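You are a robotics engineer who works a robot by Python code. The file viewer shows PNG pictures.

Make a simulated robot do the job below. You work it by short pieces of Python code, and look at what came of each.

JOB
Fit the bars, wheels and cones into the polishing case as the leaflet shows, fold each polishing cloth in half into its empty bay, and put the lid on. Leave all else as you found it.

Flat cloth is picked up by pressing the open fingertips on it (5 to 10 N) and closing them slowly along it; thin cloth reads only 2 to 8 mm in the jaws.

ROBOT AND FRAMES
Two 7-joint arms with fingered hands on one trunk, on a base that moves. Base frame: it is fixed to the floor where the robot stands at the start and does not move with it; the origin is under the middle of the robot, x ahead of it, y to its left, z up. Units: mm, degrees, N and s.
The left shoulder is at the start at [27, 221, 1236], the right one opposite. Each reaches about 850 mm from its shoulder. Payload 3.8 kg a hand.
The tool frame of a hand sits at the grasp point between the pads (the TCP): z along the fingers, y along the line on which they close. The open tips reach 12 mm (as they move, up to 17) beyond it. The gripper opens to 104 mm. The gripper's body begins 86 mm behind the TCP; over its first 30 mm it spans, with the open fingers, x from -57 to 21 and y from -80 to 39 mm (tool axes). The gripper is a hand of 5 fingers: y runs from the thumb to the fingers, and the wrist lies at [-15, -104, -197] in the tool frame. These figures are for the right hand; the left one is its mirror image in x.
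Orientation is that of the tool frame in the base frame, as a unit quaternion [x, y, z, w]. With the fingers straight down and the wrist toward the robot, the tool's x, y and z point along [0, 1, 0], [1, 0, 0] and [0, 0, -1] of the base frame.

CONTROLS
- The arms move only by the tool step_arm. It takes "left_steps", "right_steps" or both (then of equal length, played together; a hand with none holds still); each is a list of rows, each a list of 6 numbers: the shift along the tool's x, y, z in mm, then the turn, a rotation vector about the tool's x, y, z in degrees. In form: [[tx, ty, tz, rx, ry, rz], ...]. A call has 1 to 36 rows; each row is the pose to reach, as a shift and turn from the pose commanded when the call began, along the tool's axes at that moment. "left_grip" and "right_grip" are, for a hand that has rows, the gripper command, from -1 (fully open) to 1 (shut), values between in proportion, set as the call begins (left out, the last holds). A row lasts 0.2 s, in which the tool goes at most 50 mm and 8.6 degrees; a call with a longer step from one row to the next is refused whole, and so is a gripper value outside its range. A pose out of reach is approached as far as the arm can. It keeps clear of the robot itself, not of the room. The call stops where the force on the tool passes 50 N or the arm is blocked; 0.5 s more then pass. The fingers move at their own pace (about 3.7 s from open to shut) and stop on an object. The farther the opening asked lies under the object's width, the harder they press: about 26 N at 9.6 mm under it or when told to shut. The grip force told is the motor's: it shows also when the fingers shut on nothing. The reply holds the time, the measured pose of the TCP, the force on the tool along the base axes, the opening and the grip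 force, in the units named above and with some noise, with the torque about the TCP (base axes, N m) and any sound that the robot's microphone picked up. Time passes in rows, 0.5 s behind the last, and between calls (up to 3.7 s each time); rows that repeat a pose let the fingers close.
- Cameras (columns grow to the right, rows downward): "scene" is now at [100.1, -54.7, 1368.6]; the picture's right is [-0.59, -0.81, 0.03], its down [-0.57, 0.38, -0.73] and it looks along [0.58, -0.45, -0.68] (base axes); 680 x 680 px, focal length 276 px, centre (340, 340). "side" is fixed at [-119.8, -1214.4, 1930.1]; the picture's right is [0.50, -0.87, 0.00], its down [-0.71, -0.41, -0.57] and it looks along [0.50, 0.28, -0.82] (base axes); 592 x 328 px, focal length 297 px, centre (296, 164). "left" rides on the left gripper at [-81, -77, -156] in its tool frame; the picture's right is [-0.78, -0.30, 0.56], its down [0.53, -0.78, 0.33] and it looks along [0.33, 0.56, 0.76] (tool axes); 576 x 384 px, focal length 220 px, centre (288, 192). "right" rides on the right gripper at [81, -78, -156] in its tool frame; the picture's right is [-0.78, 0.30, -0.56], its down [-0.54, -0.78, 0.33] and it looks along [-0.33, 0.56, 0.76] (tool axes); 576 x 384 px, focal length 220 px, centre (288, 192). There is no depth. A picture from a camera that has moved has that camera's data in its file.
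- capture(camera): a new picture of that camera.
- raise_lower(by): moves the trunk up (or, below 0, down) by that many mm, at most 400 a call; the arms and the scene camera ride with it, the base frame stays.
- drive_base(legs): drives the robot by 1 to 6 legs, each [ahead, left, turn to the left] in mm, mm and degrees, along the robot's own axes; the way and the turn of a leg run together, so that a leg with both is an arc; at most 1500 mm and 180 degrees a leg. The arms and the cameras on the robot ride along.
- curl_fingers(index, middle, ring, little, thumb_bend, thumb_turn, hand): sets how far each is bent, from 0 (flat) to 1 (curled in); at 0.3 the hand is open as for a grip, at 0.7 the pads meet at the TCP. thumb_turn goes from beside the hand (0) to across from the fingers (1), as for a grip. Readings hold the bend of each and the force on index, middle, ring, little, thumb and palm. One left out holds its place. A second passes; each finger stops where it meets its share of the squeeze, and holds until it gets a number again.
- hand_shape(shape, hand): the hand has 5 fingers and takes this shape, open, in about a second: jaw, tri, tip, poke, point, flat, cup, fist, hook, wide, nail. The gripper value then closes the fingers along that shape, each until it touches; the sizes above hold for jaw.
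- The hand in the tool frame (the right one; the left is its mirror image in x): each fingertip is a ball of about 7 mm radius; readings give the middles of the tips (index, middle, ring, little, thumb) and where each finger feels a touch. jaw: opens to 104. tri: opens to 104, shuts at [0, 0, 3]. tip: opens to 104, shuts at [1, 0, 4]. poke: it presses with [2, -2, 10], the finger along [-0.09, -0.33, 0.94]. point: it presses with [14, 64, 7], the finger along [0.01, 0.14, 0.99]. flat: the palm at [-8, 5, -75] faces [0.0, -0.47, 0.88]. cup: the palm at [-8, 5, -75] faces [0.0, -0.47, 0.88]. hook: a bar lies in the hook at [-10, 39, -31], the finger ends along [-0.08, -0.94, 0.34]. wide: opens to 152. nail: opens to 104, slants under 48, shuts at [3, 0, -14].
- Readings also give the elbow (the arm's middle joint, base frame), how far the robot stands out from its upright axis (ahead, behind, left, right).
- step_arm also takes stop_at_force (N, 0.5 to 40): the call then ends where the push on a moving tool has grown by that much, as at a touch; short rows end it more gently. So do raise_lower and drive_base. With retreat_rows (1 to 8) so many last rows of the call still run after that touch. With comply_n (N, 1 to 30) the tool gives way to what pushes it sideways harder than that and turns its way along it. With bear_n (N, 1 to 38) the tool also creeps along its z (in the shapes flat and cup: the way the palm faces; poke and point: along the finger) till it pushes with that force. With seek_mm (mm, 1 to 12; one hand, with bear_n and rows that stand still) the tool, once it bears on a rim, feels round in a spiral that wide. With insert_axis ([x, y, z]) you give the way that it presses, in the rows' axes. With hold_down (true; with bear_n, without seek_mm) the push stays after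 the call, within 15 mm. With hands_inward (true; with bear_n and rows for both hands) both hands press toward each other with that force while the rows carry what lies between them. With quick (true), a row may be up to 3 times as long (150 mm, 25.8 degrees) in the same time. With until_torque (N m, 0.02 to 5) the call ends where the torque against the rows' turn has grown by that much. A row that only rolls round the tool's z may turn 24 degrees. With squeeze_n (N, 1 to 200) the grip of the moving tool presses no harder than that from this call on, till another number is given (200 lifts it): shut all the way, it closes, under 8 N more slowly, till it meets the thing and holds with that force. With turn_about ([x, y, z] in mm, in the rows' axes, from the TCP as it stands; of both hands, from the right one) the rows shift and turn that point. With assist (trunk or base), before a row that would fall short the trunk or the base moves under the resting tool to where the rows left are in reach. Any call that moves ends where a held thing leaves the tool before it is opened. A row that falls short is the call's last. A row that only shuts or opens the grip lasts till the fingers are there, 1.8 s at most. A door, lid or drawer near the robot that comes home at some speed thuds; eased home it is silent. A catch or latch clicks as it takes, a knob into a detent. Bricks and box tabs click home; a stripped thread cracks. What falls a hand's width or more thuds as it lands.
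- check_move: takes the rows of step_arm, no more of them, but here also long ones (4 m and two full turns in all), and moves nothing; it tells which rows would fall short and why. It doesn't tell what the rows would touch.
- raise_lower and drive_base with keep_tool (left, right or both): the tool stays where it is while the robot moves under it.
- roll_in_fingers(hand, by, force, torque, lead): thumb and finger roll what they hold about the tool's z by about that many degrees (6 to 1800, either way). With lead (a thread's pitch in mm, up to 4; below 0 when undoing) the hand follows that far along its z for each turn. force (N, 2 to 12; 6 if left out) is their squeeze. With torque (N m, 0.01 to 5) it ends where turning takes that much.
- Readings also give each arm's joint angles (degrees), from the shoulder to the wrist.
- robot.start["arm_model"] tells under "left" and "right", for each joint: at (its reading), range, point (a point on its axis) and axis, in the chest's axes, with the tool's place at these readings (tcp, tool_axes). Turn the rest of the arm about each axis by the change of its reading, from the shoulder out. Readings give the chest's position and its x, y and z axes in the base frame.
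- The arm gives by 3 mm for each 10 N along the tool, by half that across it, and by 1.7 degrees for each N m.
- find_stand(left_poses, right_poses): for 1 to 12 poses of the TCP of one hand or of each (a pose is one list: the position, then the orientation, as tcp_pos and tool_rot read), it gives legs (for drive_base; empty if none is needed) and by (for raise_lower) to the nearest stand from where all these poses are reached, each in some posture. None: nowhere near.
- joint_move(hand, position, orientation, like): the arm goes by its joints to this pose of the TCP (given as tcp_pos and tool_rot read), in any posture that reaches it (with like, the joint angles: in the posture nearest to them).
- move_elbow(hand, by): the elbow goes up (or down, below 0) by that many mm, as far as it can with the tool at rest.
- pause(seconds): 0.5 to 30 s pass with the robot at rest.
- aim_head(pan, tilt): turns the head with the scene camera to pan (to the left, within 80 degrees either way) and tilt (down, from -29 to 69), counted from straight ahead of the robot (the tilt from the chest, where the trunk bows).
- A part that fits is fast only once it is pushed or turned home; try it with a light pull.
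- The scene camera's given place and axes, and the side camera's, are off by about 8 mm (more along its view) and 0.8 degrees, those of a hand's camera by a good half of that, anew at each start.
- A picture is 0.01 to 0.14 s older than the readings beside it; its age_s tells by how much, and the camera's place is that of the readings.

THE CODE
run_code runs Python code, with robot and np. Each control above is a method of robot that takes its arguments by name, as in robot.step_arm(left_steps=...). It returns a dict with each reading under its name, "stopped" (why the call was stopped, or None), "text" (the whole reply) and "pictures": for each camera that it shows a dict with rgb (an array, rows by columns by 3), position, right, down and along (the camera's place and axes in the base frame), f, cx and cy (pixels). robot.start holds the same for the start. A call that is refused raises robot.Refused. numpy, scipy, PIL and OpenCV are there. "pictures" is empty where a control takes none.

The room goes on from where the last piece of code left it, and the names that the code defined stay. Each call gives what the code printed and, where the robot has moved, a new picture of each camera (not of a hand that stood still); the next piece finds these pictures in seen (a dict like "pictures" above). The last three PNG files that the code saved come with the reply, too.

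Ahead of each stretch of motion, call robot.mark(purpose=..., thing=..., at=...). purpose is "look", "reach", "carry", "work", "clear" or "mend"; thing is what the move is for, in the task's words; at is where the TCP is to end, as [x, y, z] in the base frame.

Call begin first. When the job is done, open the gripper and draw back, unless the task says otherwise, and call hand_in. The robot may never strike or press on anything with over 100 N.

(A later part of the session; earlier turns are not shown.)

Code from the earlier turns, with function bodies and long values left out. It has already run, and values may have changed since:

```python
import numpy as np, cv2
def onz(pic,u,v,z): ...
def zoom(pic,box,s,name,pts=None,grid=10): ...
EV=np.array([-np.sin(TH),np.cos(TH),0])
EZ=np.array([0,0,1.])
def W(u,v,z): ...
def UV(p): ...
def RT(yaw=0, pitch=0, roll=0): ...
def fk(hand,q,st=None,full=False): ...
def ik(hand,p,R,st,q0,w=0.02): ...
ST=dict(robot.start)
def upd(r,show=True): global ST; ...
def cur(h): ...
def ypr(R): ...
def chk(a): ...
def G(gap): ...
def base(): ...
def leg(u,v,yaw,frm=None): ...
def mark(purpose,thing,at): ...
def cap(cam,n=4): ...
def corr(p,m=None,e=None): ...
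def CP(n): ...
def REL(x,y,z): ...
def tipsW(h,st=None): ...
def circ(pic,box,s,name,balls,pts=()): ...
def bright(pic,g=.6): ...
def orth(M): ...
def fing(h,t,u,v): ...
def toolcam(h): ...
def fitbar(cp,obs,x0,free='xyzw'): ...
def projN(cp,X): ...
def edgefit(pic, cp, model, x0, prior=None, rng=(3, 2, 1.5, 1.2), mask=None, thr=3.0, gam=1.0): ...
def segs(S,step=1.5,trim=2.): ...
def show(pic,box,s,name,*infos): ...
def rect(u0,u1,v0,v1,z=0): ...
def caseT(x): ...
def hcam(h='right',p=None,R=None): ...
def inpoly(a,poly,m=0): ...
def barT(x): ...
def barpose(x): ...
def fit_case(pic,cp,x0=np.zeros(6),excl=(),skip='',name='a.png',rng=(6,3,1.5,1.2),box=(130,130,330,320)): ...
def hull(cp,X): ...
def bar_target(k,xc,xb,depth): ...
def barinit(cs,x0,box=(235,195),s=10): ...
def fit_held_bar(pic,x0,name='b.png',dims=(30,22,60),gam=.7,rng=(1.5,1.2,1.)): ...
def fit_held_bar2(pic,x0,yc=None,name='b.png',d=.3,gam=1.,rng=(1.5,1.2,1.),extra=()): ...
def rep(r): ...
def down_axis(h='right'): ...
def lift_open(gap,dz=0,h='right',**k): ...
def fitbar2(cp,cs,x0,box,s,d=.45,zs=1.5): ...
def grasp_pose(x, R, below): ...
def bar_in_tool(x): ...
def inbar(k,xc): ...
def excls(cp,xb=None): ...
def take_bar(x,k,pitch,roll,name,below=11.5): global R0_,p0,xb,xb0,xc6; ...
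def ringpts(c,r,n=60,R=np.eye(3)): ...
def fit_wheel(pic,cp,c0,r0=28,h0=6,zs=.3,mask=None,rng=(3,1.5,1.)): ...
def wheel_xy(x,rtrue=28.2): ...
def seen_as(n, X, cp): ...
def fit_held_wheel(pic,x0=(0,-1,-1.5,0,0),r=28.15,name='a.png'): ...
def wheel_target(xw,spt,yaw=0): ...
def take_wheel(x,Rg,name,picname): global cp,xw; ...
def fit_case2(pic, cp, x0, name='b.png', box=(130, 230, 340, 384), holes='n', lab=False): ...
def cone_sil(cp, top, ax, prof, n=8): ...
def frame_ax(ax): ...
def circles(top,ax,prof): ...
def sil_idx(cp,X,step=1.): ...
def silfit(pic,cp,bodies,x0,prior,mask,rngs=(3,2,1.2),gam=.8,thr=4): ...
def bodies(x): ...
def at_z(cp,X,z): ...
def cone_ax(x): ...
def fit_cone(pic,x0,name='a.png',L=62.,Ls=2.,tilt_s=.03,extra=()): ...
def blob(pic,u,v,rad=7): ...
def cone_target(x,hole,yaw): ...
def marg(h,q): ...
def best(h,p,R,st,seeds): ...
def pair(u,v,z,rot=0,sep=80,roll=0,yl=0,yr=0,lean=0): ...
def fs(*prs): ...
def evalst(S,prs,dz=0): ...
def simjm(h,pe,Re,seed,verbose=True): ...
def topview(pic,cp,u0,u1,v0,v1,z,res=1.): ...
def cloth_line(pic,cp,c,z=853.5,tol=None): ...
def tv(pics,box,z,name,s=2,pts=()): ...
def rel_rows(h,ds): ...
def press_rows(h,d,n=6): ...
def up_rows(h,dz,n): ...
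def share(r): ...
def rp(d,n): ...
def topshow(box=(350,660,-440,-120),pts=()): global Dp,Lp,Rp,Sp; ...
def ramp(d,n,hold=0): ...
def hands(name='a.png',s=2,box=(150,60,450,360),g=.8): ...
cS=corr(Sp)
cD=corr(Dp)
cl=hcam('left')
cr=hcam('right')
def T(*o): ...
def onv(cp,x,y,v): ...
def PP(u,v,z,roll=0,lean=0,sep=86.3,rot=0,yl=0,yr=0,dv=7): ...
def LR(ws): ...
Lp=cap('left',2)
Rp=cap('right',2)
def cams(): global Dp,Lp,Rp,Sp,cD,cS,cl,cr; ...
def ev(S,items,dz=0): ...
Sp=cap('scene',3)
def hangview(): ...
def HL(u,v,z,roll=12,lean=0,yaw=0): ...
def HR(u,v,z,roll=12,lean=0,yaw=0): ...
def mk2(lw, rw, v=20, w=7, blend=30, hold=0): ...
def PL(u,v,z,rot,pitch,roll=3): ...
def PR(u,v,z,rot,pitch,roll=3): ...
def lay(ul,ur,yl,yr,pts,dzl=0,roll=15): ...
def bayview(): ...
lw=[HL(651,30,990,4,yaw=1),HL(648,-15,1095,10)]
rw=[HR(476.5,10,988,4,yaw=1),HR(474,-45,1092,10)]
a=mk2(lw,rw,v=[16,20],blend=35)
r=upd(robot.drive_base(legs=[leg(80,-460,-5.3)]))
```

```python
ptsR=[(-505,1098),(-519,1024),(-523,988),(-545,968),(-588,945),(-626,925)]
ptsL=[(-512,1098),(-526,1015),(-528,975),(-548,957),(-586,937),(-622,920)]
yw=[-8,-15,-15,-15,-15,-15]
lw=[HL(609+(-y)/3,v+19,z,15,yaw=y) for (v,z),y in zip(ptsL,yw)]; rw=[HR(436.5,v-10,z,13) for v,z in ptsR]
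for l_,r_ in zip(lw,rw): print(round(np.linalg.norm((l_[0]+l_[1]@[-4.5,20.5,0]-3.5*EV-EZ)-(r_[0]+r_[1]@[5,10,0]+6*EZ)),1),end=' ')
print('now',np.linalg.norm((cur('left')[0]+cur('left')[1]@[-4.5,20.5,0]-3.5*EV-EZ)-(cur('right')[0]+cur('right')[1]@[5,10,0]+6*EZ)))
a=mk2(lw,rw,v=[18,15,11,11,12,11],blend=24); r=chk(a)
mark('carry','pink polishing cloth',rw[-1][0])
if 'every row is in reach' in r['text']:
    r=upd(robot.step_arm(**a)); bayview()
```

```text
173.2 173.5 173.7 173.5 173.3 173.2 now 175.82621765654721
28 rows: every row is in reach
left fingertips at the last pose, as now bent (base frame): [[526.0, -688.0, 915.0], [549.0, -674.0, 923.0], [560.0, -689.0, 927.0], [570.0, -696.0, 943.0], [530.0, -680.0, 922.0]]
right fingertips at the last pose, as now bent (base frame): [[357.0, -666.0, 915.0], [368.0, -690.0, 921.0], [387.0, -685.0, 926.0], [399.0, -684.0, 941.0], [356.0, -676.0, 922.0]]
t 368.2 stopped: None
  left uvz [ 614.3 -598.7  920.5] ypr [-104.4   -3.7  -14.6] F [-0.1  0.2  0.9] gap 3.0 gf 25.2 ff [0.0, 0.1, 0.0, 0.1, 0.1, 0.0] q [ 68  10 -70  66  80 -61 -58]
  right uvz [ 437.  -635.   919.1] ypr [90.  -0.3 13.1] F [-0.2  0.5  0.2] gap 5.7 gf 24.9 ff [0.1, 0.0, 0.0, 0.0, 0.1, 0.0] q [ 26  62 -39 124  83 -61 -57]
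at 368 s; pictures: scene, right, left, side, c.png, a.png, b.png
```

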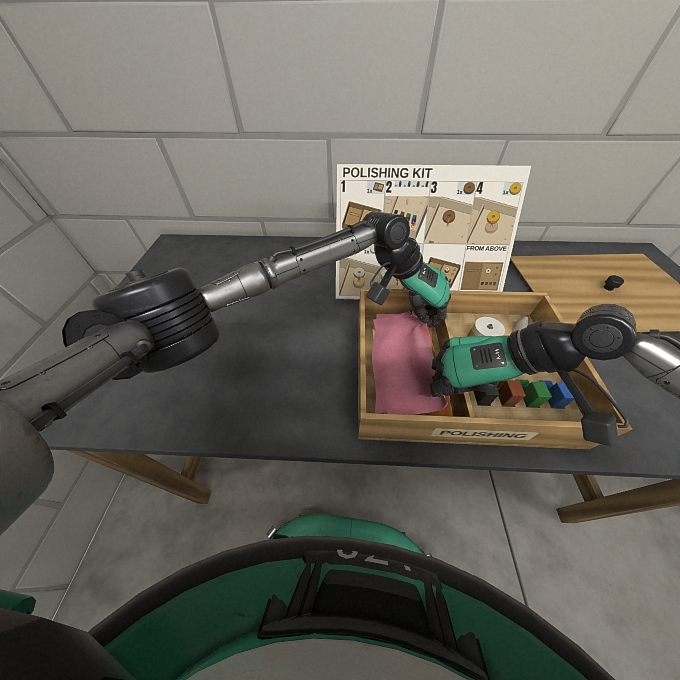

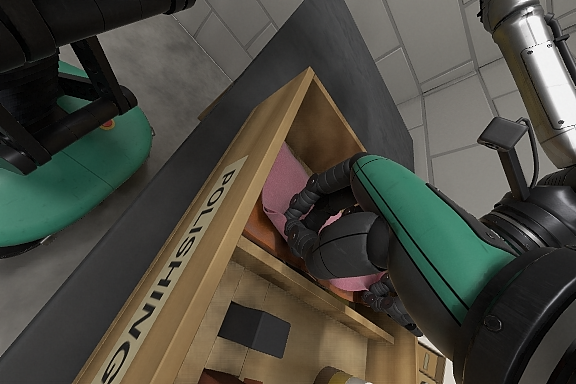

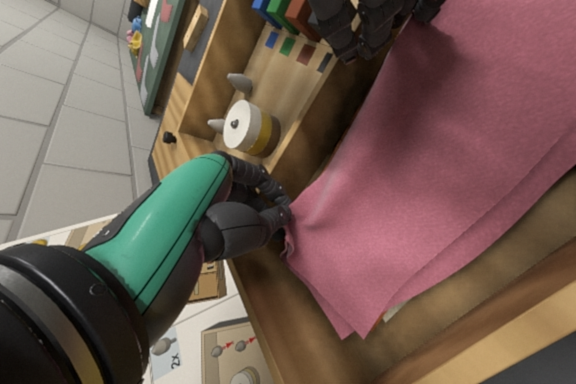

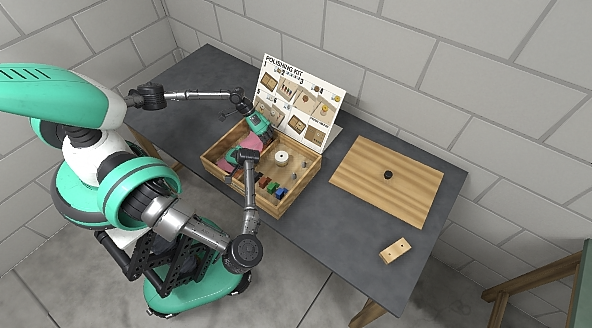

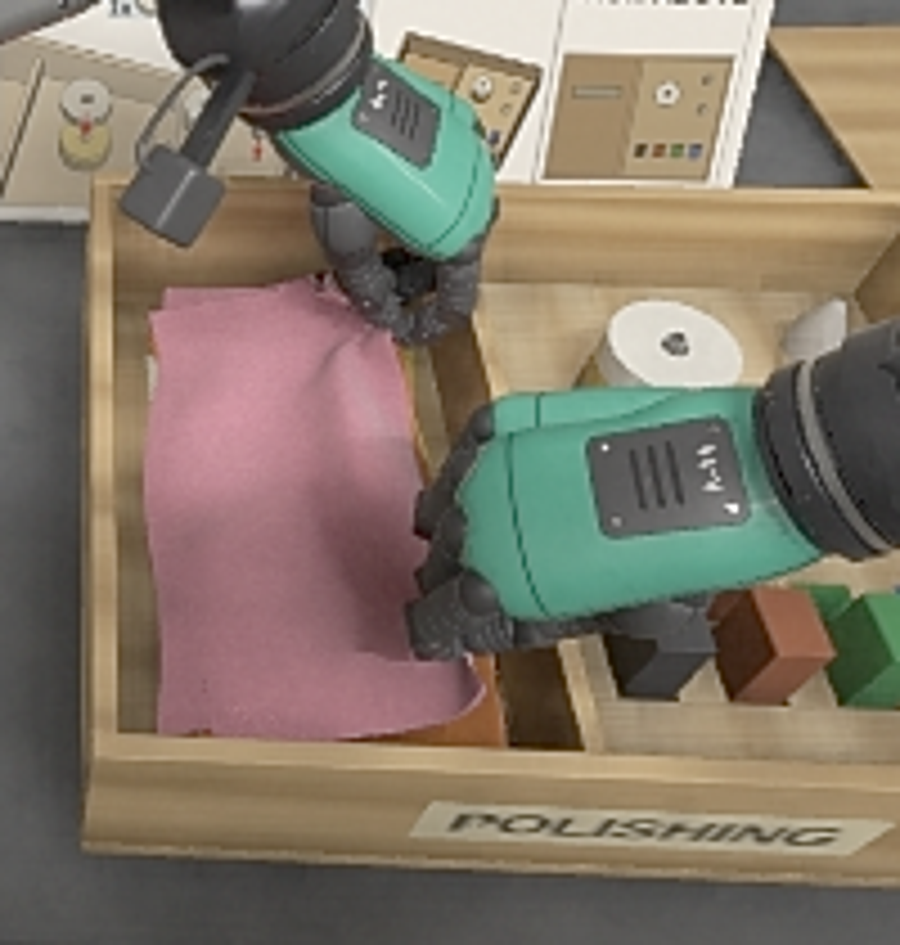

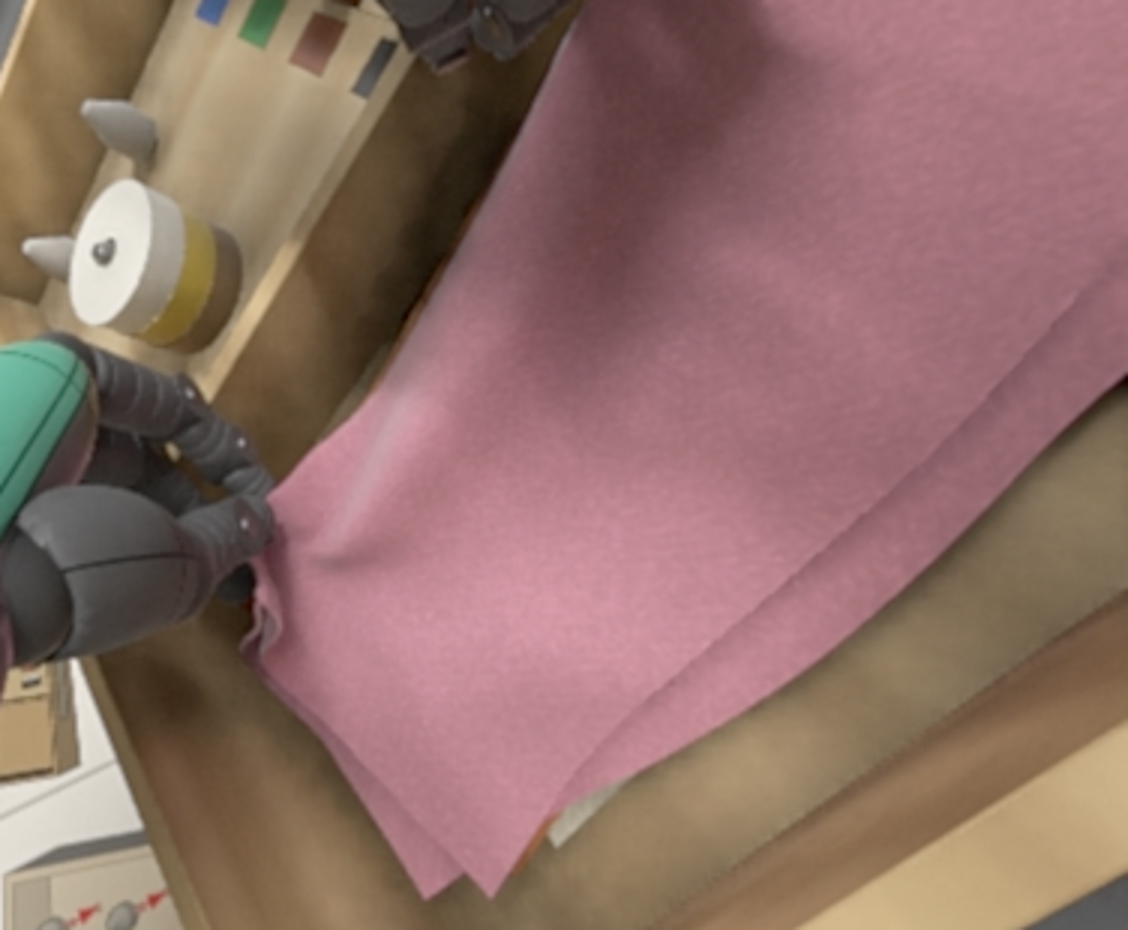

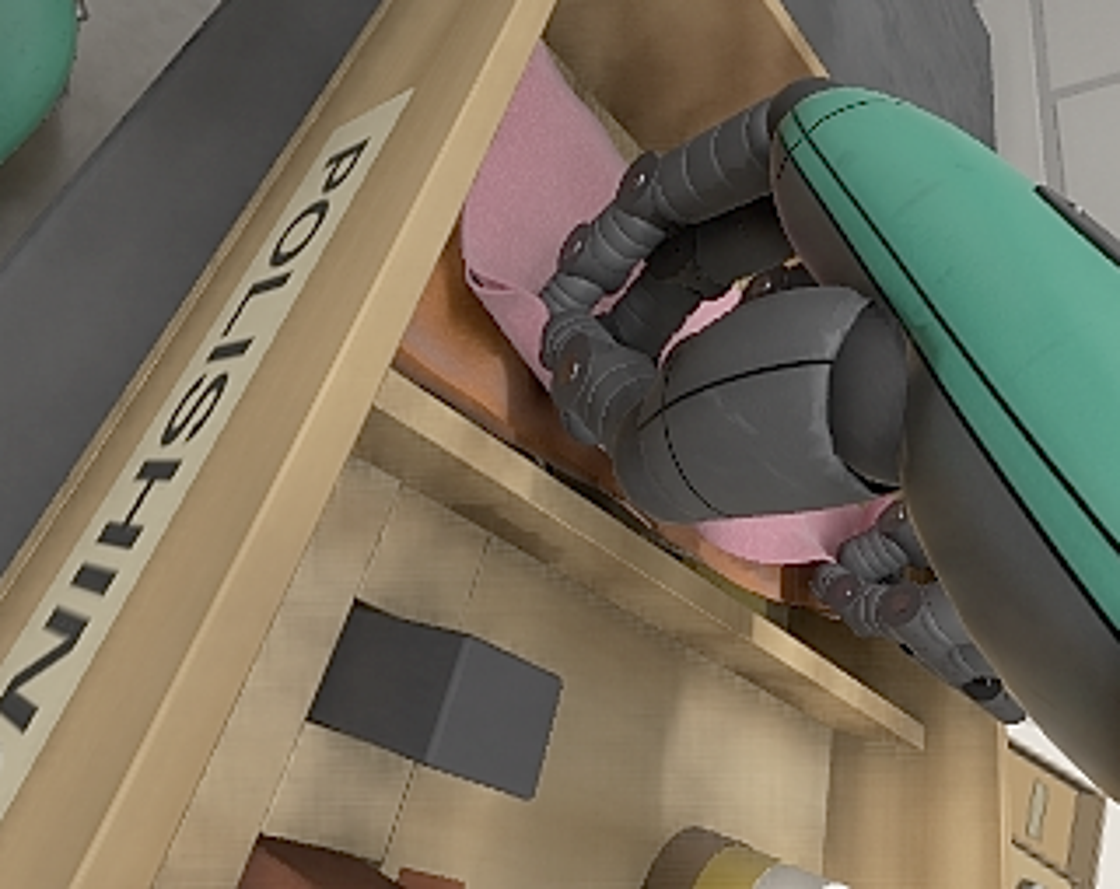

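```python
mark('clear','pink polishing cloth',W(437,-630,985))
lw=[HL(614,-601,923,15,yaw=-15),HL(613,-598,934,15,yaw=-15),HL(610,-594,985,13,yaw=-12)]
rw=[HR(436.5,-634,930,13),HR(436.5,-632,941,13),HR(437,-630,990,12)]
a=mk2(lw,rw,v=[3,6,15],blend=6); chk(a)
r=upd(robot.step_arm(**a,left_grip=G(34),right_grip=G(34)))
cams(); zoom(bright(Lp,.7),(200,0,576,350),3,'a.png',grid=0); zoom(bright(Rp,.7),(130,130,450,384),3.5,'b.png',grid=0)
for yw in (10,25,40):
    its=[('knob','right',(W(789.6,-1133.5,876),RT(yw,0,0))),('mid','right',(W(530,-1050,1010),RT(yw-4,0,0))),('on','right',(W(517.5,-680.3,965),RT(yw-4,0,0)))]
    for S in [(110,-800,0),(130,-770,0),(100,-830,-8)]:
        print(yw,end=' '); ev(S,its)
```

```text
8 rows: every row is in reach
left fingertips at the last pose, as now bent (base frame): [[524.0, -680.0, 981.0], [546.0, -665.0, 988.0], [558.0, -679.0, 992.0], [569.0, -685.0, 1007.0], [528.0, -672.0, 988.0]]
right fingertips at the last pose, as now bent (base frame): [[357.0, -662.0, 980.0], [369.0, -685.0, 986.0], [388.0, -680.0, 990.0], [400.0, -680.0, 1005.0], [357.0, -672.0, 987.0]]
t 370.3 stopped: None
  left uvz [ 610.2 -590.3  986.3] ypr [-101.5   -2.9  -12.4] F [ 0.4 -0.5  0.9] gap 33.5 gf 0.0 ff [0.1, 0.0, 0.0, 0.0, 0.1, 0.1] q [ 72  13 -67  72  81 -67 -50]
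  right uvz [ 436.9 -630.3  984.4] ypr [90.   0.2 12.2] F [-0.6  0.2  0.5] gap 34.3 gf 0.0 ff [0.0, 0.0, 0.0, 0.0, 0.1, 0.0] q [ 33  62 -35 127  89 -69 -51]
10 stand (110, -800, 0) 0
   knob right [ 63  35 -54  46  65 -47  -7] 0.0 0.0 elbow [  363. -1168.  1121.]
   mid right [ 53  83 -54 134  56 -64  50] 0.0 0.0 elbow [  194. -1308.  1210.]
   on right [  46    1  -64  105    7 -103   61] 0.0 0.0 elbow [ 343. -998. 1028.]
10 stand (130, -770, 0) 0
   knob right [ 59  41 -52  52  67 -48  -8] 0.0 0.0 elbow [  363. -1163.  1118.]
   mid right [  4  34  11 137  38 -97  13] 0.0 0.0 elbow [  188. -1159.   997.]
   on right [  42    6  -63  113    6 -106   61] 0.0 0.0 elbow [ 352. -994. 1016.]
10 stand (100, -830, -8) 0
   knob right [ 75   8 -57  12  71 -42 -23] 1.4 0.5 elbow [  374. -1107.  1158.]
   mid right [ 44  54 -41 126  46 -81  41] 0.0 0.0 elbow [  202. -1294.  1108.]
   on right [ 50 -11 -69  91   9 -97  60] 0.0 0.0 elbow [  319. -1001.  1052.]
25 stand (110, -800, 0) 0
   knob right [ 66  30 -50  33  78 -51 -37] 0.0 0.0 elbow [  380. -1148.  1130.]
   mid right [ 56  86 -57 131  68 -55  29] 0.0 0.0 elbow [  184. -1310.  1220.]
   on right [ 47   6 -63 108  15 -95  49] 0.0 0.0 elbow [  348. -1024.  1032.]
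25 stand (130, -770, 0) 0
   knob right [ 62  36 -49  41  79 -52 -37] 0.0 0.0 elbow [  379. -1147.  1123.]
   mid right [  3  38  14 133  51 -93   0] 0.0 0.0 elbow [  185. -1175.  1009.]
   on right [ 42  10 -61 116  14 -97  48] 0.0 0.0 elbow [  352. -1019.  1018.]
25 stand (100, -830, -8) 0
   knob right [ 74   9 -50  11  77 -46 -46] 9.0 3.1 elbow [  372. -1115.  1158.]
   mid right [ 48  59 -46 124  59 -71  25] 0.0 0.0 elbow [  194. -1310.  1133.]
   on right [ 51  -7 -68  94  17 -89  47] 0.0 0.0 elbow [  321. -1023.  1050.]
40 stand (110, -800, 0) 0
   knob right [ 73  22 -46  11  86 -57 -67] 4.7 1.8 elbow [  406. -1109.  1159.]
   mid right [ 56  86 -57 126  83 -51   5] 0.0 0.0 elbow [  183. -1310.  1221.]
   on right [ 48  10 -62 108  25 -86  36] 0.0 0.0 elbow [  352. -1045.  1038.]
40 stand (130, -770, 0) 0
   knob right [ 72  25 -45  12  87 -61 -70] 1.2 0.5 elbow [  420. -1096.  1158.]
   mid right [ 60  94 -63 128  89 -47  -2] 0.0 0.0 elbow [  169. -1284.  1244.]
   on right [ 45  15 -61 116  25 -88  37] 0.0 0.0 elbow [  358. -1043.  1029.]
40 stand (100, -830, -8) 0
   knob right [ 74  10 -48  11  82 -51 -64] 18.2 6.6 elbow [  371. -1120.  1159.]
   mid right [ 52  61 -48 119  72 -65   6] 0.0 0.0 elbow [  193. -1314.  1145.]
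   on right [ 53  -3 -67  95  27 -82  34] 0.0 0.0 elbow [  327. -1043.  1055.]
at 370 s; pictures: scene, right, left, side, a.png, b.png
```

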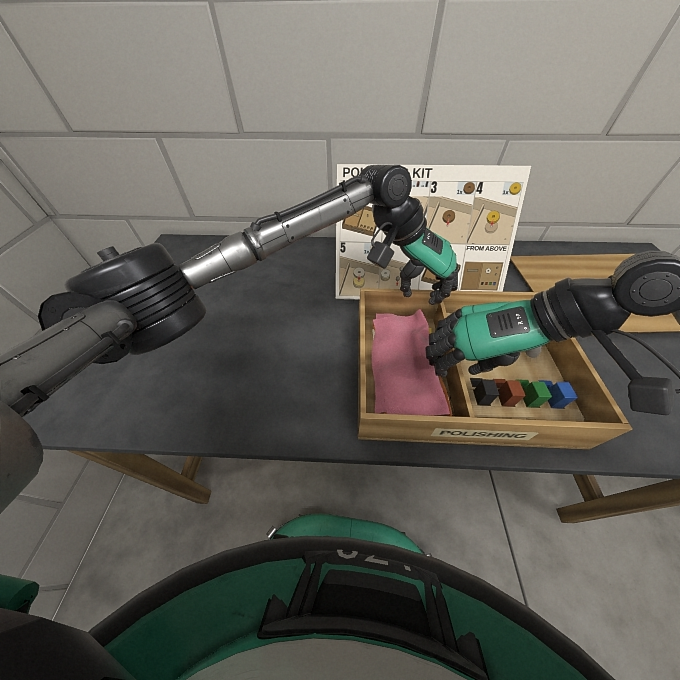

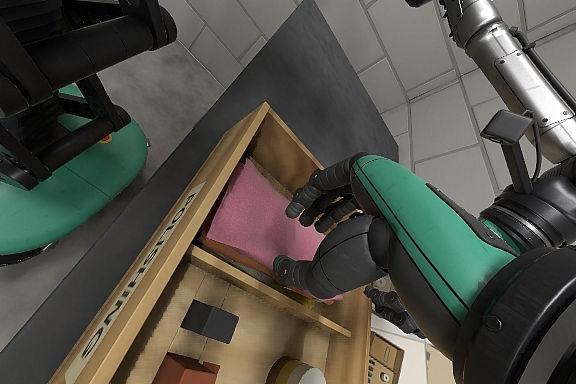

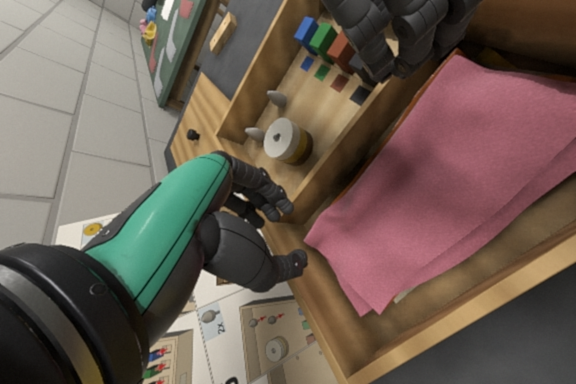

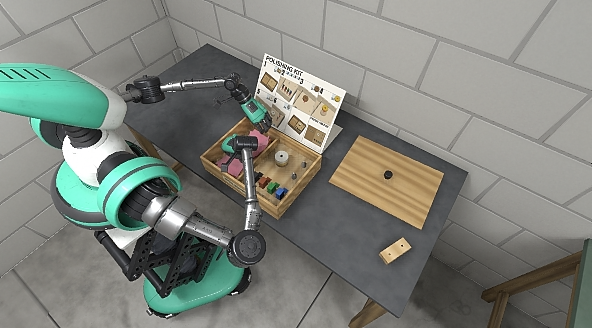

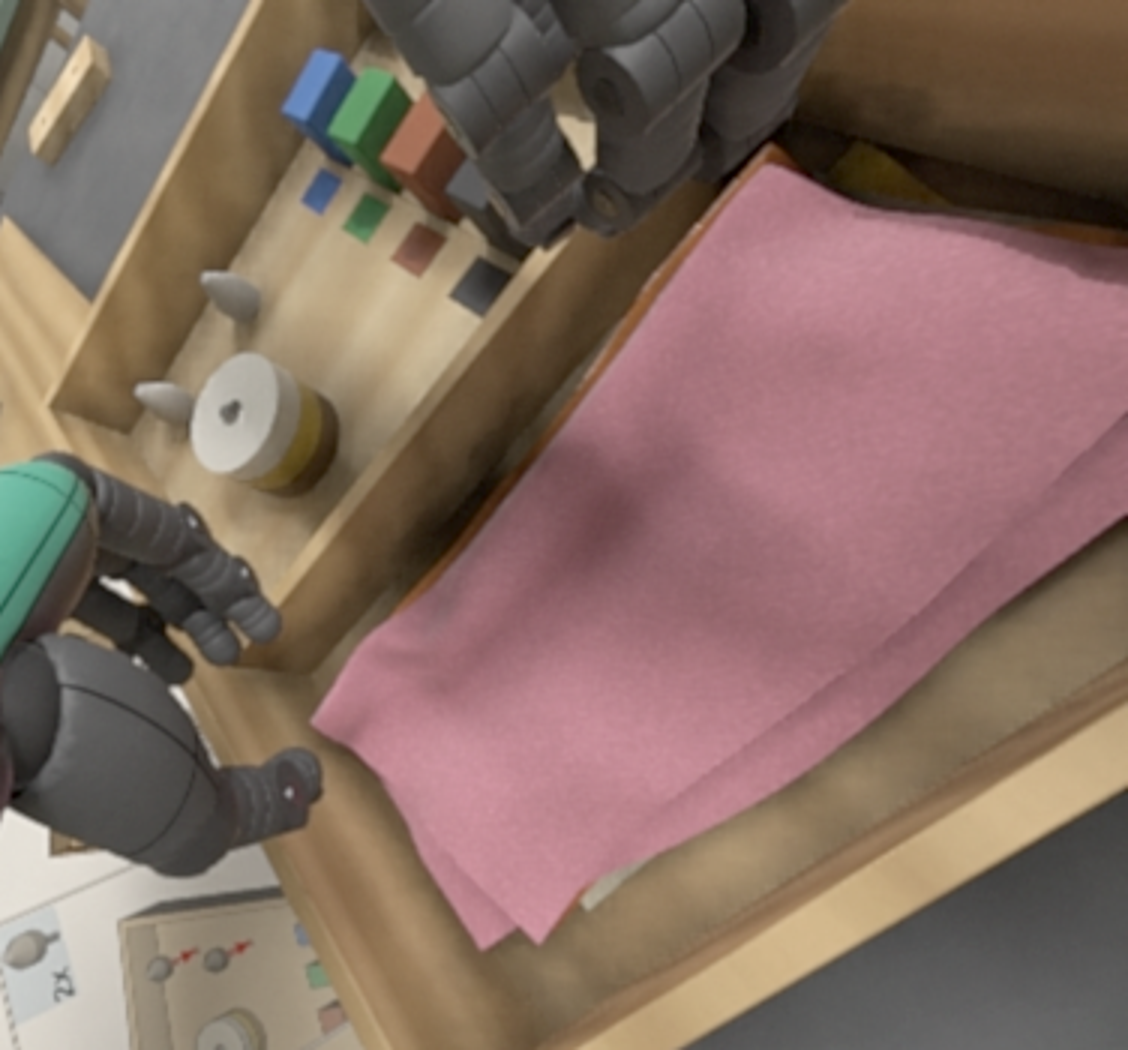

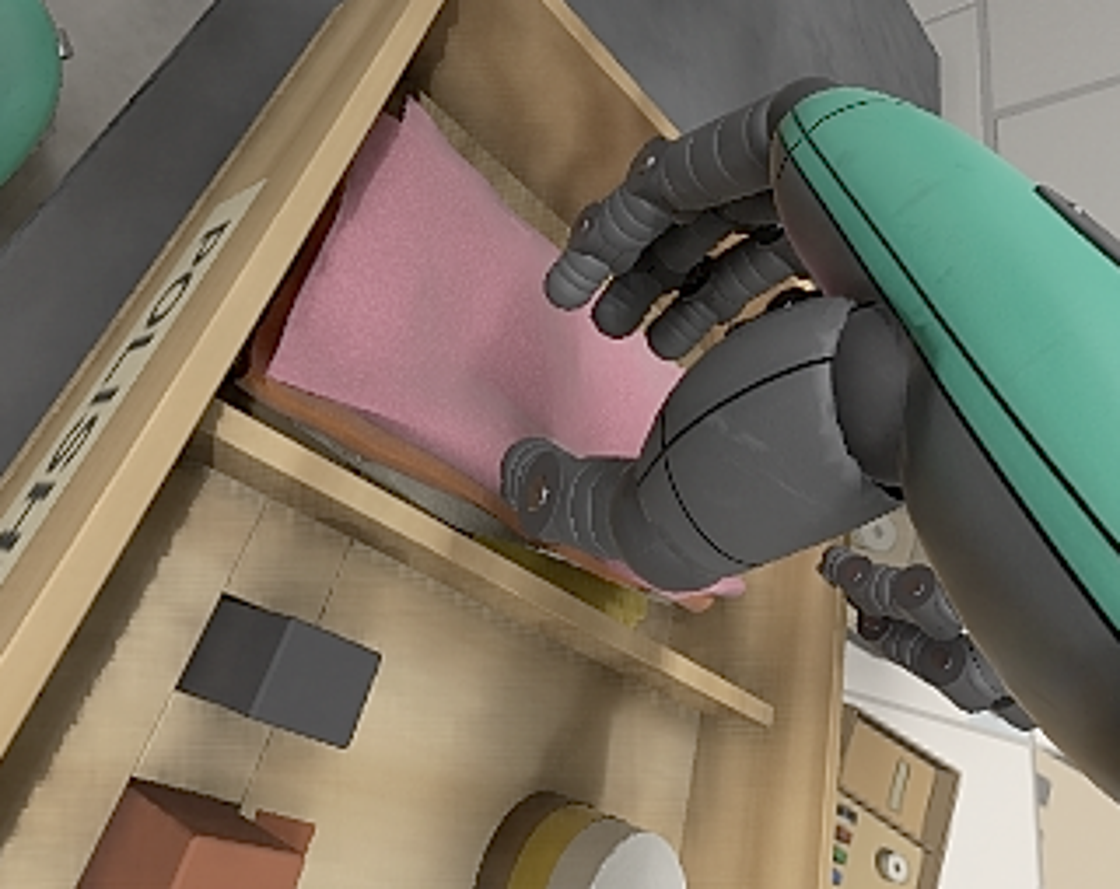

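```python
print('pink near fold corner'); T((cl,200+765/3,165/3),(cr,130+266/3.5,130+378/3.5))
print('pink far fold corner'); T((cl,200+312/3,723/3),(cr,130+746/3.5,130+585/3.5))
print('pink near corners',np.round(UV(onz(cr,130+410/3.5,130+96/3.5,885))),np.round(UV(onz(cr,130+385/3.5,130+113/3.5,893))))
print('pink far corners',np.round(UV(onz(cl,200+482/3,950/3,885))),np.round(UV(onz(cl,200+541/3,943/3,885))))
Lp=cap('left',6); Sp=cap('scene',6)
zoom(bright(Lp,.8),(230,70,330,180),9,'a.png',grid=10)
zoom(bright(Sp,.9),(430,160,540,300),7,'b.png',grid=0)
```

```text
pink near fold corner
[ 407.  -637.   888.4] [1.7, 1.7]
pink far fold corner
[ 652.6 -614.6  906.3] [2.3, 2.3]
pink near corners [ 406. -512.  885.] [ 398. -533.  893.]
pink far corners [ 654. -514.  885.] [ 633. -506.  885.]
at 370 s; pictures: a.png, b.png
```

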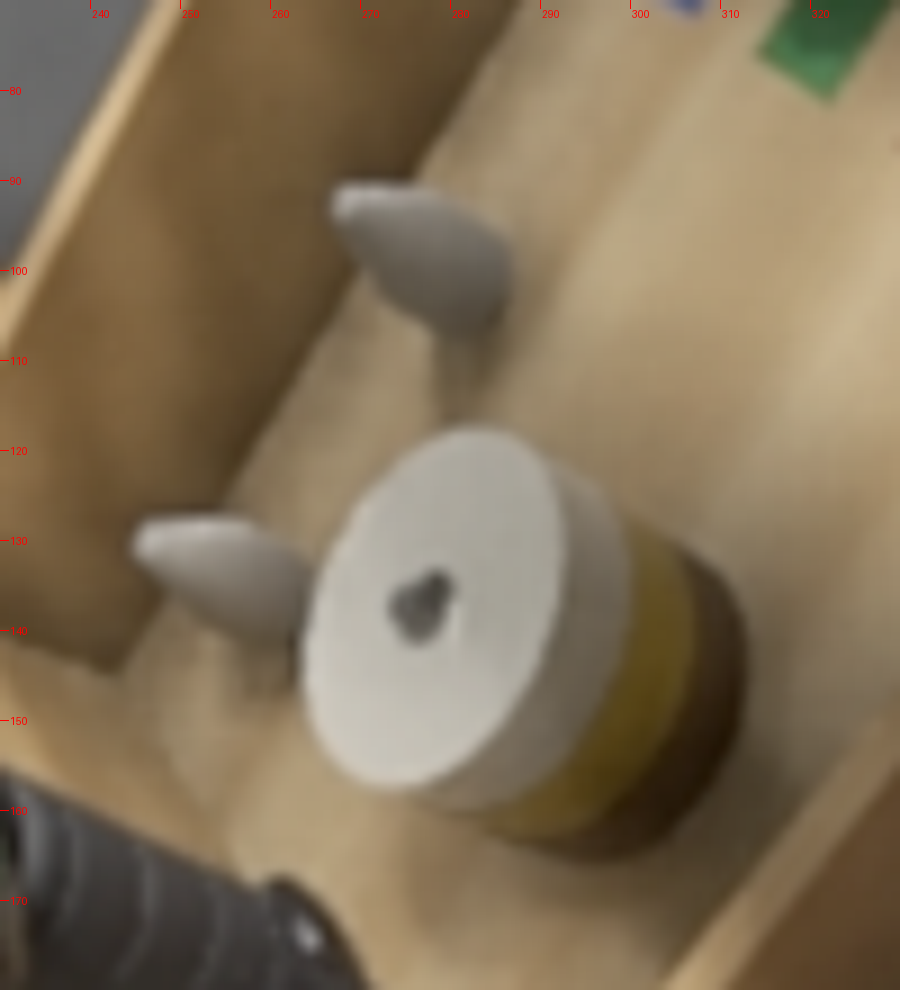

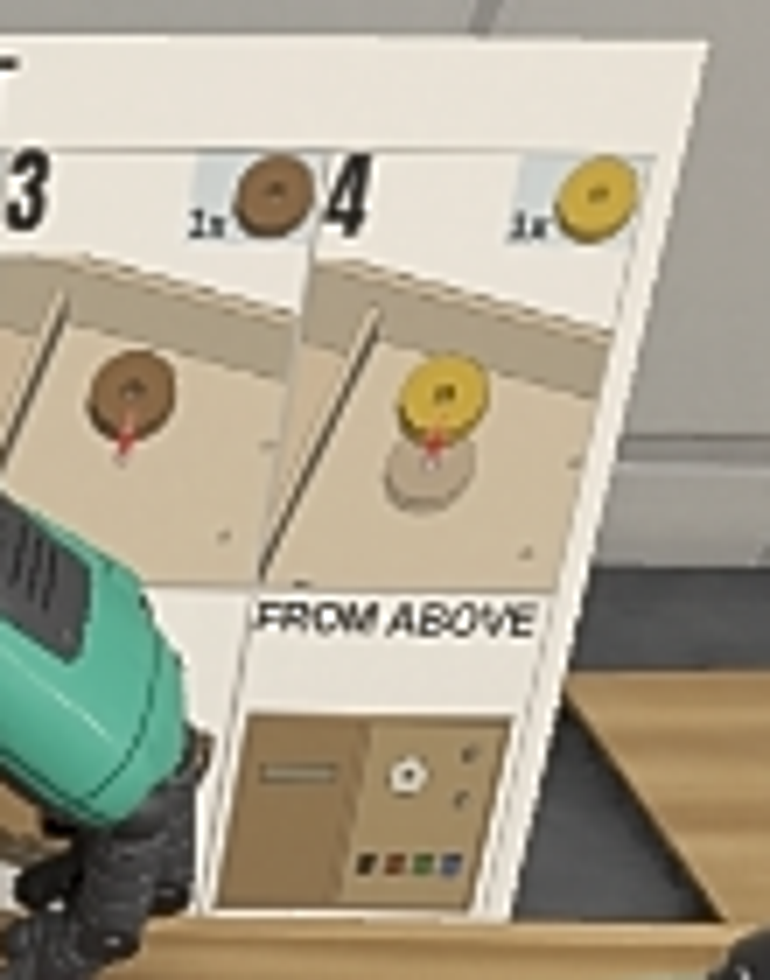

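```python
Pl=(W(552,-126,925),RT(-95,42,0)); Pr=(W(600,-850,1010),RT(12,0,0))
ev((80.1,-464.9,-5.1),[('park','left',Pl),('pre','right',Pr)])
lw=[(W(600,-540,1005),RT(-99,3,8)),(W(575,-350,1000),RT(-97,20,3)),Pl]
rw=[(W(450,-650,1010),RT(82,0,-9)),(W(540,-750,1020),RT(45,0,-3)),Pr]
a=mk2(lw,rw,v=[30,36,36],w=7,blend=50); r=chk(a)
q=ST['left_joint angles']
for p_,R_ in lw:
    q,e,_=ik('left',p_,R_,ST,q); print('L',q.round(),[UV(x).round().tolist() for x in fk('left',q,ST,True)[2][3:]])
q=ST['right_joint angles']
for p_,R_ in rw:
    q,e,_=ik('right',p_,R_,ST,q); print('R',q.round(),UV(fk('right',q,ST,True)[2][3]).round())
print(UV(hcam('left',*Pl)['position']))
```

```text
stand (80.1, -464.9, -5.1) 0
   park left [  47   49  -36   34  133 -111 -112] 0.0 0.0 elbow [ 302.  -53. 1103.]
   pre right [ 55  67 -47  96  73 -61   6] 0.0 0.0 elbow [ 182. -957. 1168.]
16 rows: every row is in reach
left fingertips at the last pose, as now bent (base frame): [[525.0, -209.0, 937.0], [542.0, -212.0, 937.0], [559.0, -214.0, 941.0], [575.0, -210.0, 950.0], [539.0, -174.0, 905.0]]
right fingertips at the last pose, as now bent (base frame): [[520.0, -906.0, 1005.0], [522.0, -923.0, 1005.0], [525.0, -939.0, 1009.0], [528.0, -954.0, 1022.0], [472.0, -917.0, 1007.0]]
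L [ 69.  23. -62.  80.  88. -69. -49.] [[395.0, -179.0, 1137.0], [478.0, -249.0, 1148.0], [606.0, -425.0, 1197.0], [606.0, -461.0, 1155.0]]
L [ 48.  51. -42.  89. 115. -74. -71.] [[304.0, -46.0, 1113.0], [409.0, -76.0, 1116.0], [600.0, -186.0, 1150.0], [596.0, -232.0, 1120.0]]
L [  45.   48.  -32.   35.  130. -111. -111.] [[301.0, -51.0, 1101.0], [383.0, 6.0, 1059.0], [585.0, 81.0, 1002.0], [580.0, 28.0, 991.0]]
R [ 36.  63. -33. 125.  91. -72. -43.] [ 165. -945. 1129.]
R [ 41.  63. -31. 109.  81. -70. -19.] [ 173. -946. 1138.]
R [ 43.  61. -31.  95.  67. -67.   3.] [ 184. -941. 1136.]
[481.   44.5 989.7]
at 370 s; pictures: scene, side
```

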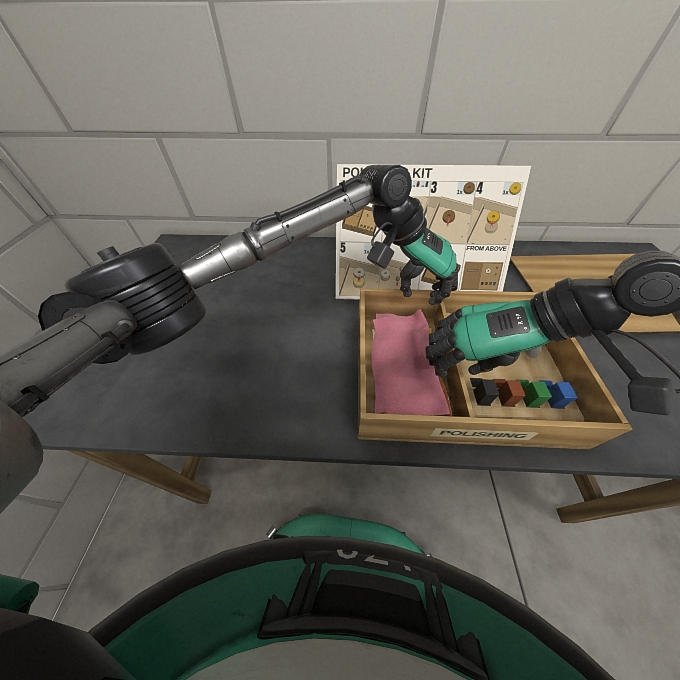

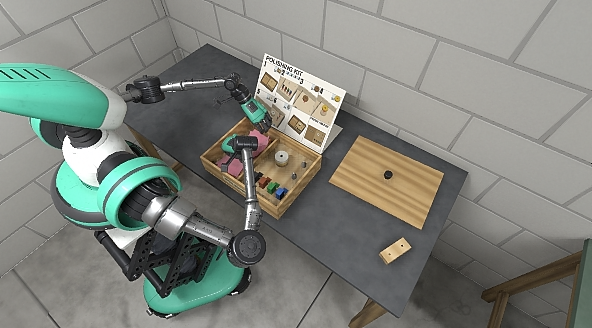

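```python
Pl=(W(505,-118,925),RT(-75,42,0))
lw=[(W(600,-540,1005),RT(-97,3,8)),(W(555,-350,1000),RT(-87,20,3)),Pl]
a=mk2(lw,rw,v=[30,36,36],w=7,blend=50); r=chk(a)
q=ST['left_joint angles']
for p_,R_ in lw:
    q,e,_=ik('left',p_,R_,ST,q); print('L',q.round(),[UV(x).round().tolist() for x in fk('left',q,ST,True)[2][3:]])
mark('reach','lid',W(789.6,-1133.5,876))
if 'every row is in reach' in r['text'] and q[5]>-105:
    r=upd(robot.step_arm(**a,right_grip=G(56)))
    cams(); Rp=cap('right',5); zoom(bright(Rp,.8),(0,60,400,384),3,'a.png',grid=20)
```

```text
16 rows: every row is in reach
left fingertips at the last pose, as now bent (base frame): [[487.0, -197.0, 937.0], [503.0, -195.0, 937.0], [520.0, -191.0, 941.0], [534.0, -181.0, 950.0], [487.0, -160.0, 905.0]]
right fingertips at the last pose, as now bent (base frame): [[520.0, -906.0, 1005.0], [522.0, -923.0, 1005.0], [525.0, -939.0, 1009.0], [528.0, -954.0, 1022.0], [472.0, -917.0, 1007.0]]
L [ 69.  23. -62.  81.  87. -68. -46.] [[394.0, -176.0, 1136.0], [476.0, -247.0, 1147.0], [601.0, -425.0, 1197.0], [603.0, -461.0, 1155.0]]
L [ 44.  60. -43. 102. 115. -59. -62.] [[271.0, -13.0, 1130.0], [372.0, -53.0, 1129.0], [551.0, -184.0, 1150.0], [556.0, -230.0, 1120.0]]
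L [  -5.   58.    5.   74.  140.  -84. -101.] [[158.0, 2.0, 1083.0], [251.0, 46.0, 1047.0], [465.0, 88.0, 1002.0], [479.0, 36.0, 991.0]]
t 374.0 stopped: None
  left uvz [ 506.7 -117.5  923.7] ypr [-75.5  42.   -0.2] F [ 0.3 -0.3  1.1] gap 33.2 gf 0.0 ff [0.0, 0.1, 0.1, 0.0, 0.0, 0.1] q [  -3   67   -8   73  153  -80 -108]
  right uvz [ 601.1 -849.9 1009.6] ypr [12.2 -0.2 -0. ] F [-0.6  0.6  0.4] gap 55.4 gf 0.1 ff [0.0, 0.0, 0.1, 0.0, 0.0, 0.0] q [ 44  60 -31  95  67 -67   3]
at 374 s; pictures: scene, right, left, side, a.png
```

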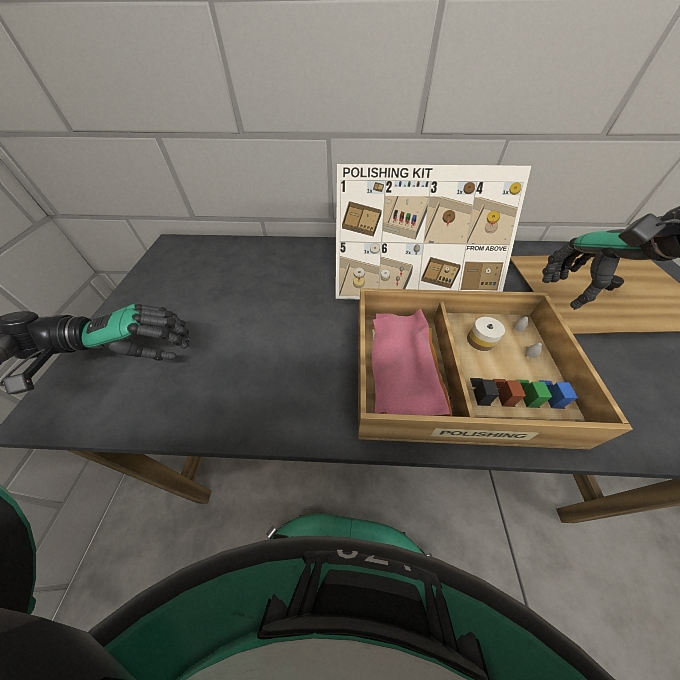

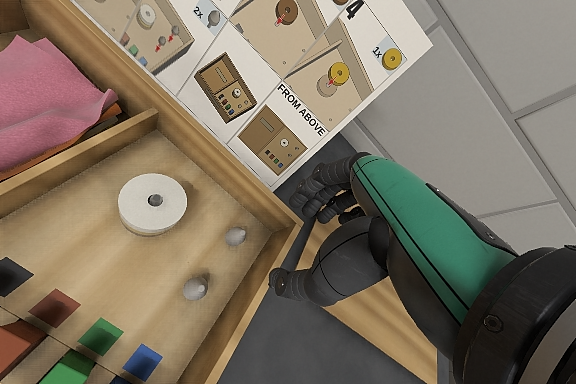

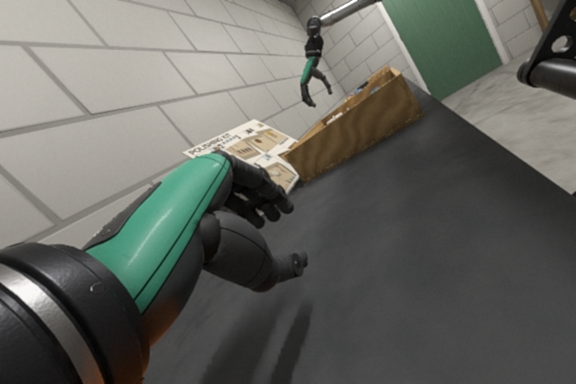

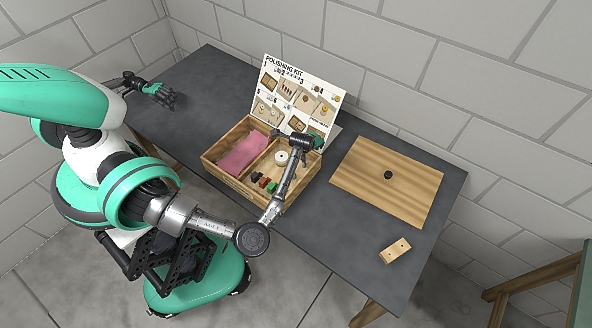

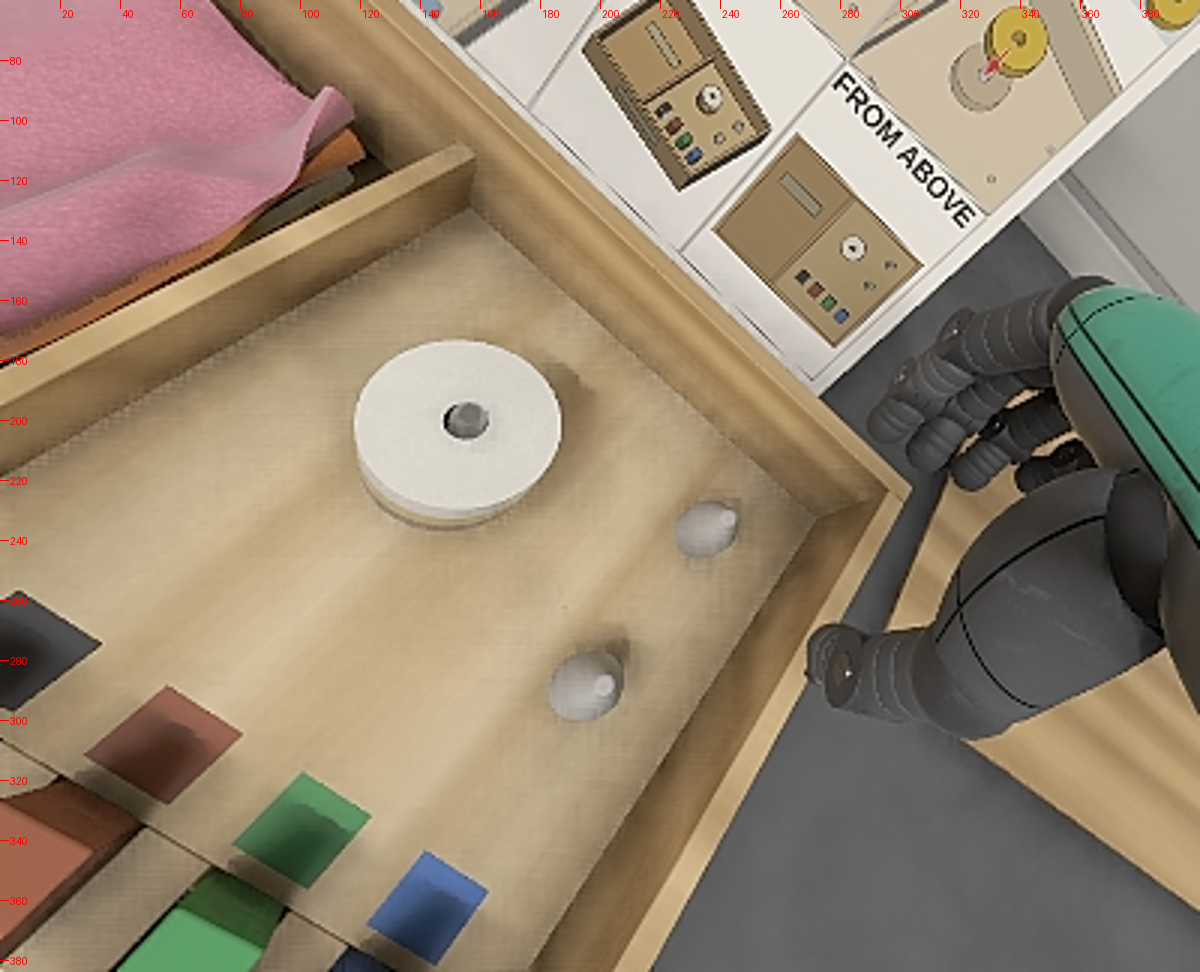

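```python
Sp=cap('scene',10); cS=corr(Sp)
zoom(bright(Sp,.8),(465,305,585,410),9,'a.png',grid=10)
zoom(bright(Rp,.8),(170,210,260,310),9,'b.png',grid=10)
```

```text
at 374 s; pictures: a.png, b.png
```

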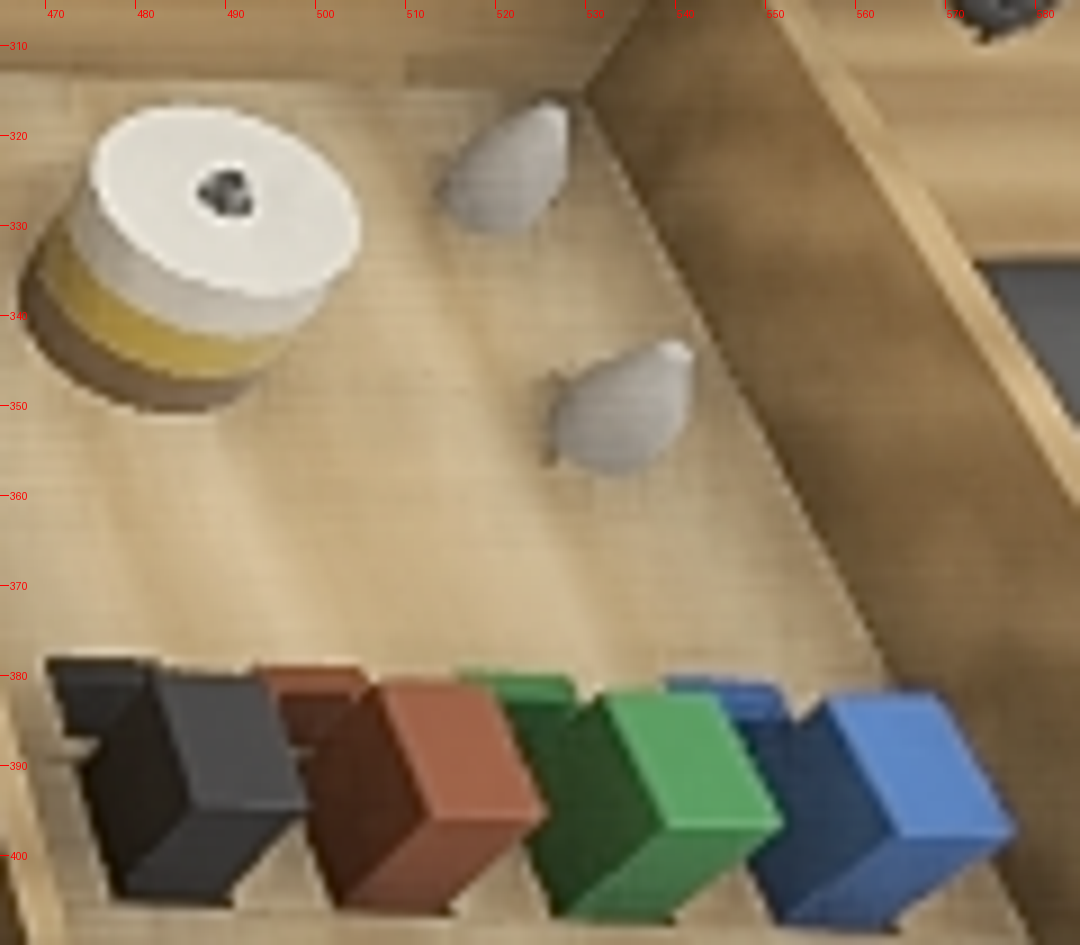

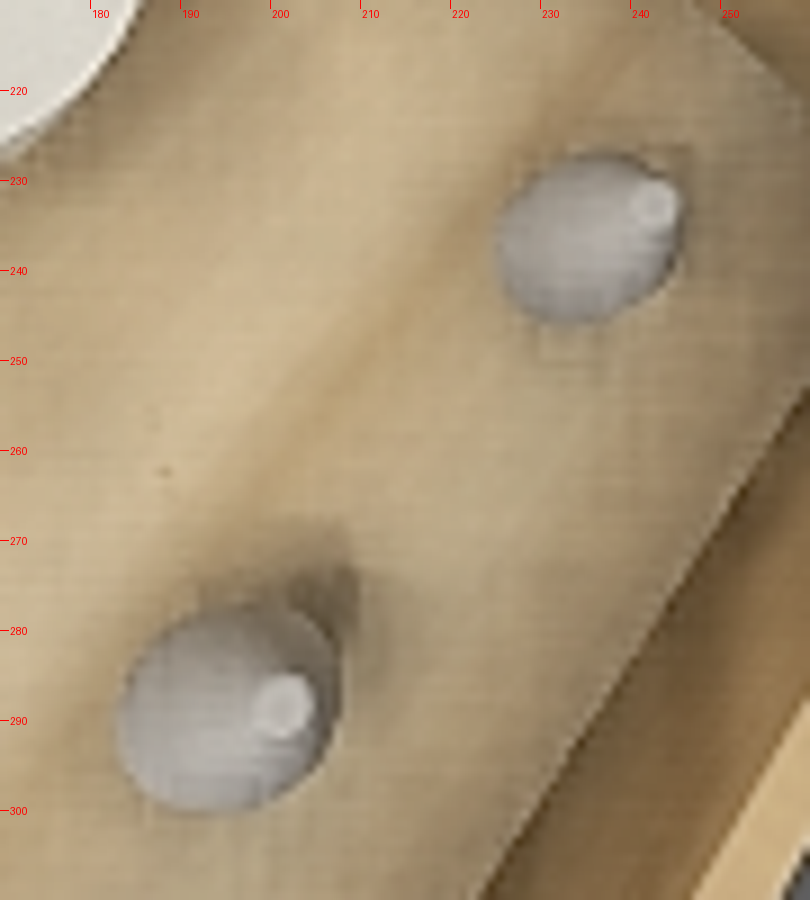

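```python
print('far tip'); T((cS,526.3,317.7),(cr,242.7,232.7))
print('near tip'); T((cS,540,344.2),(cr,201.5,288.3))
print('insert far right corner'); T((cS,530,315),(cr,272,232))
print('blue patch far left'); T((cS,539,380.3),(cr,142,343.5))
print('blue patch far right'); T((cS,551,381.2),(cr,162.5,357))
print('spindle top'); T((cS,490.8,325.5),(cr,156.5,198.5))
print('rim far right outer'); T((cS,547.5,294.5),(cr,303.5,223.5))
```

```text
far tip
[ 615.6 -832.2  920.1] [1.0, 1.0]
near tip
[ 542.6 -831.3  922.1] [1.7, 1.7]
insert far right corner
[ 661.9 -875.9  883. ] [0.4, 0.4]
blue patch far left
[ 481.7 -823.9  888.1] [1.8, 1.8]
blue patch far right
[ 481.5 -847.5  886.7] [2.3, 2.3]
spindle top
[ 578.2 -741.1  934.1] [0.1, 0.1]
rim far right outer
[ 675.7 -891.4  934.8] [0.5, 0.5]
at 374 s; pictures: none, as the robot has not moved
```

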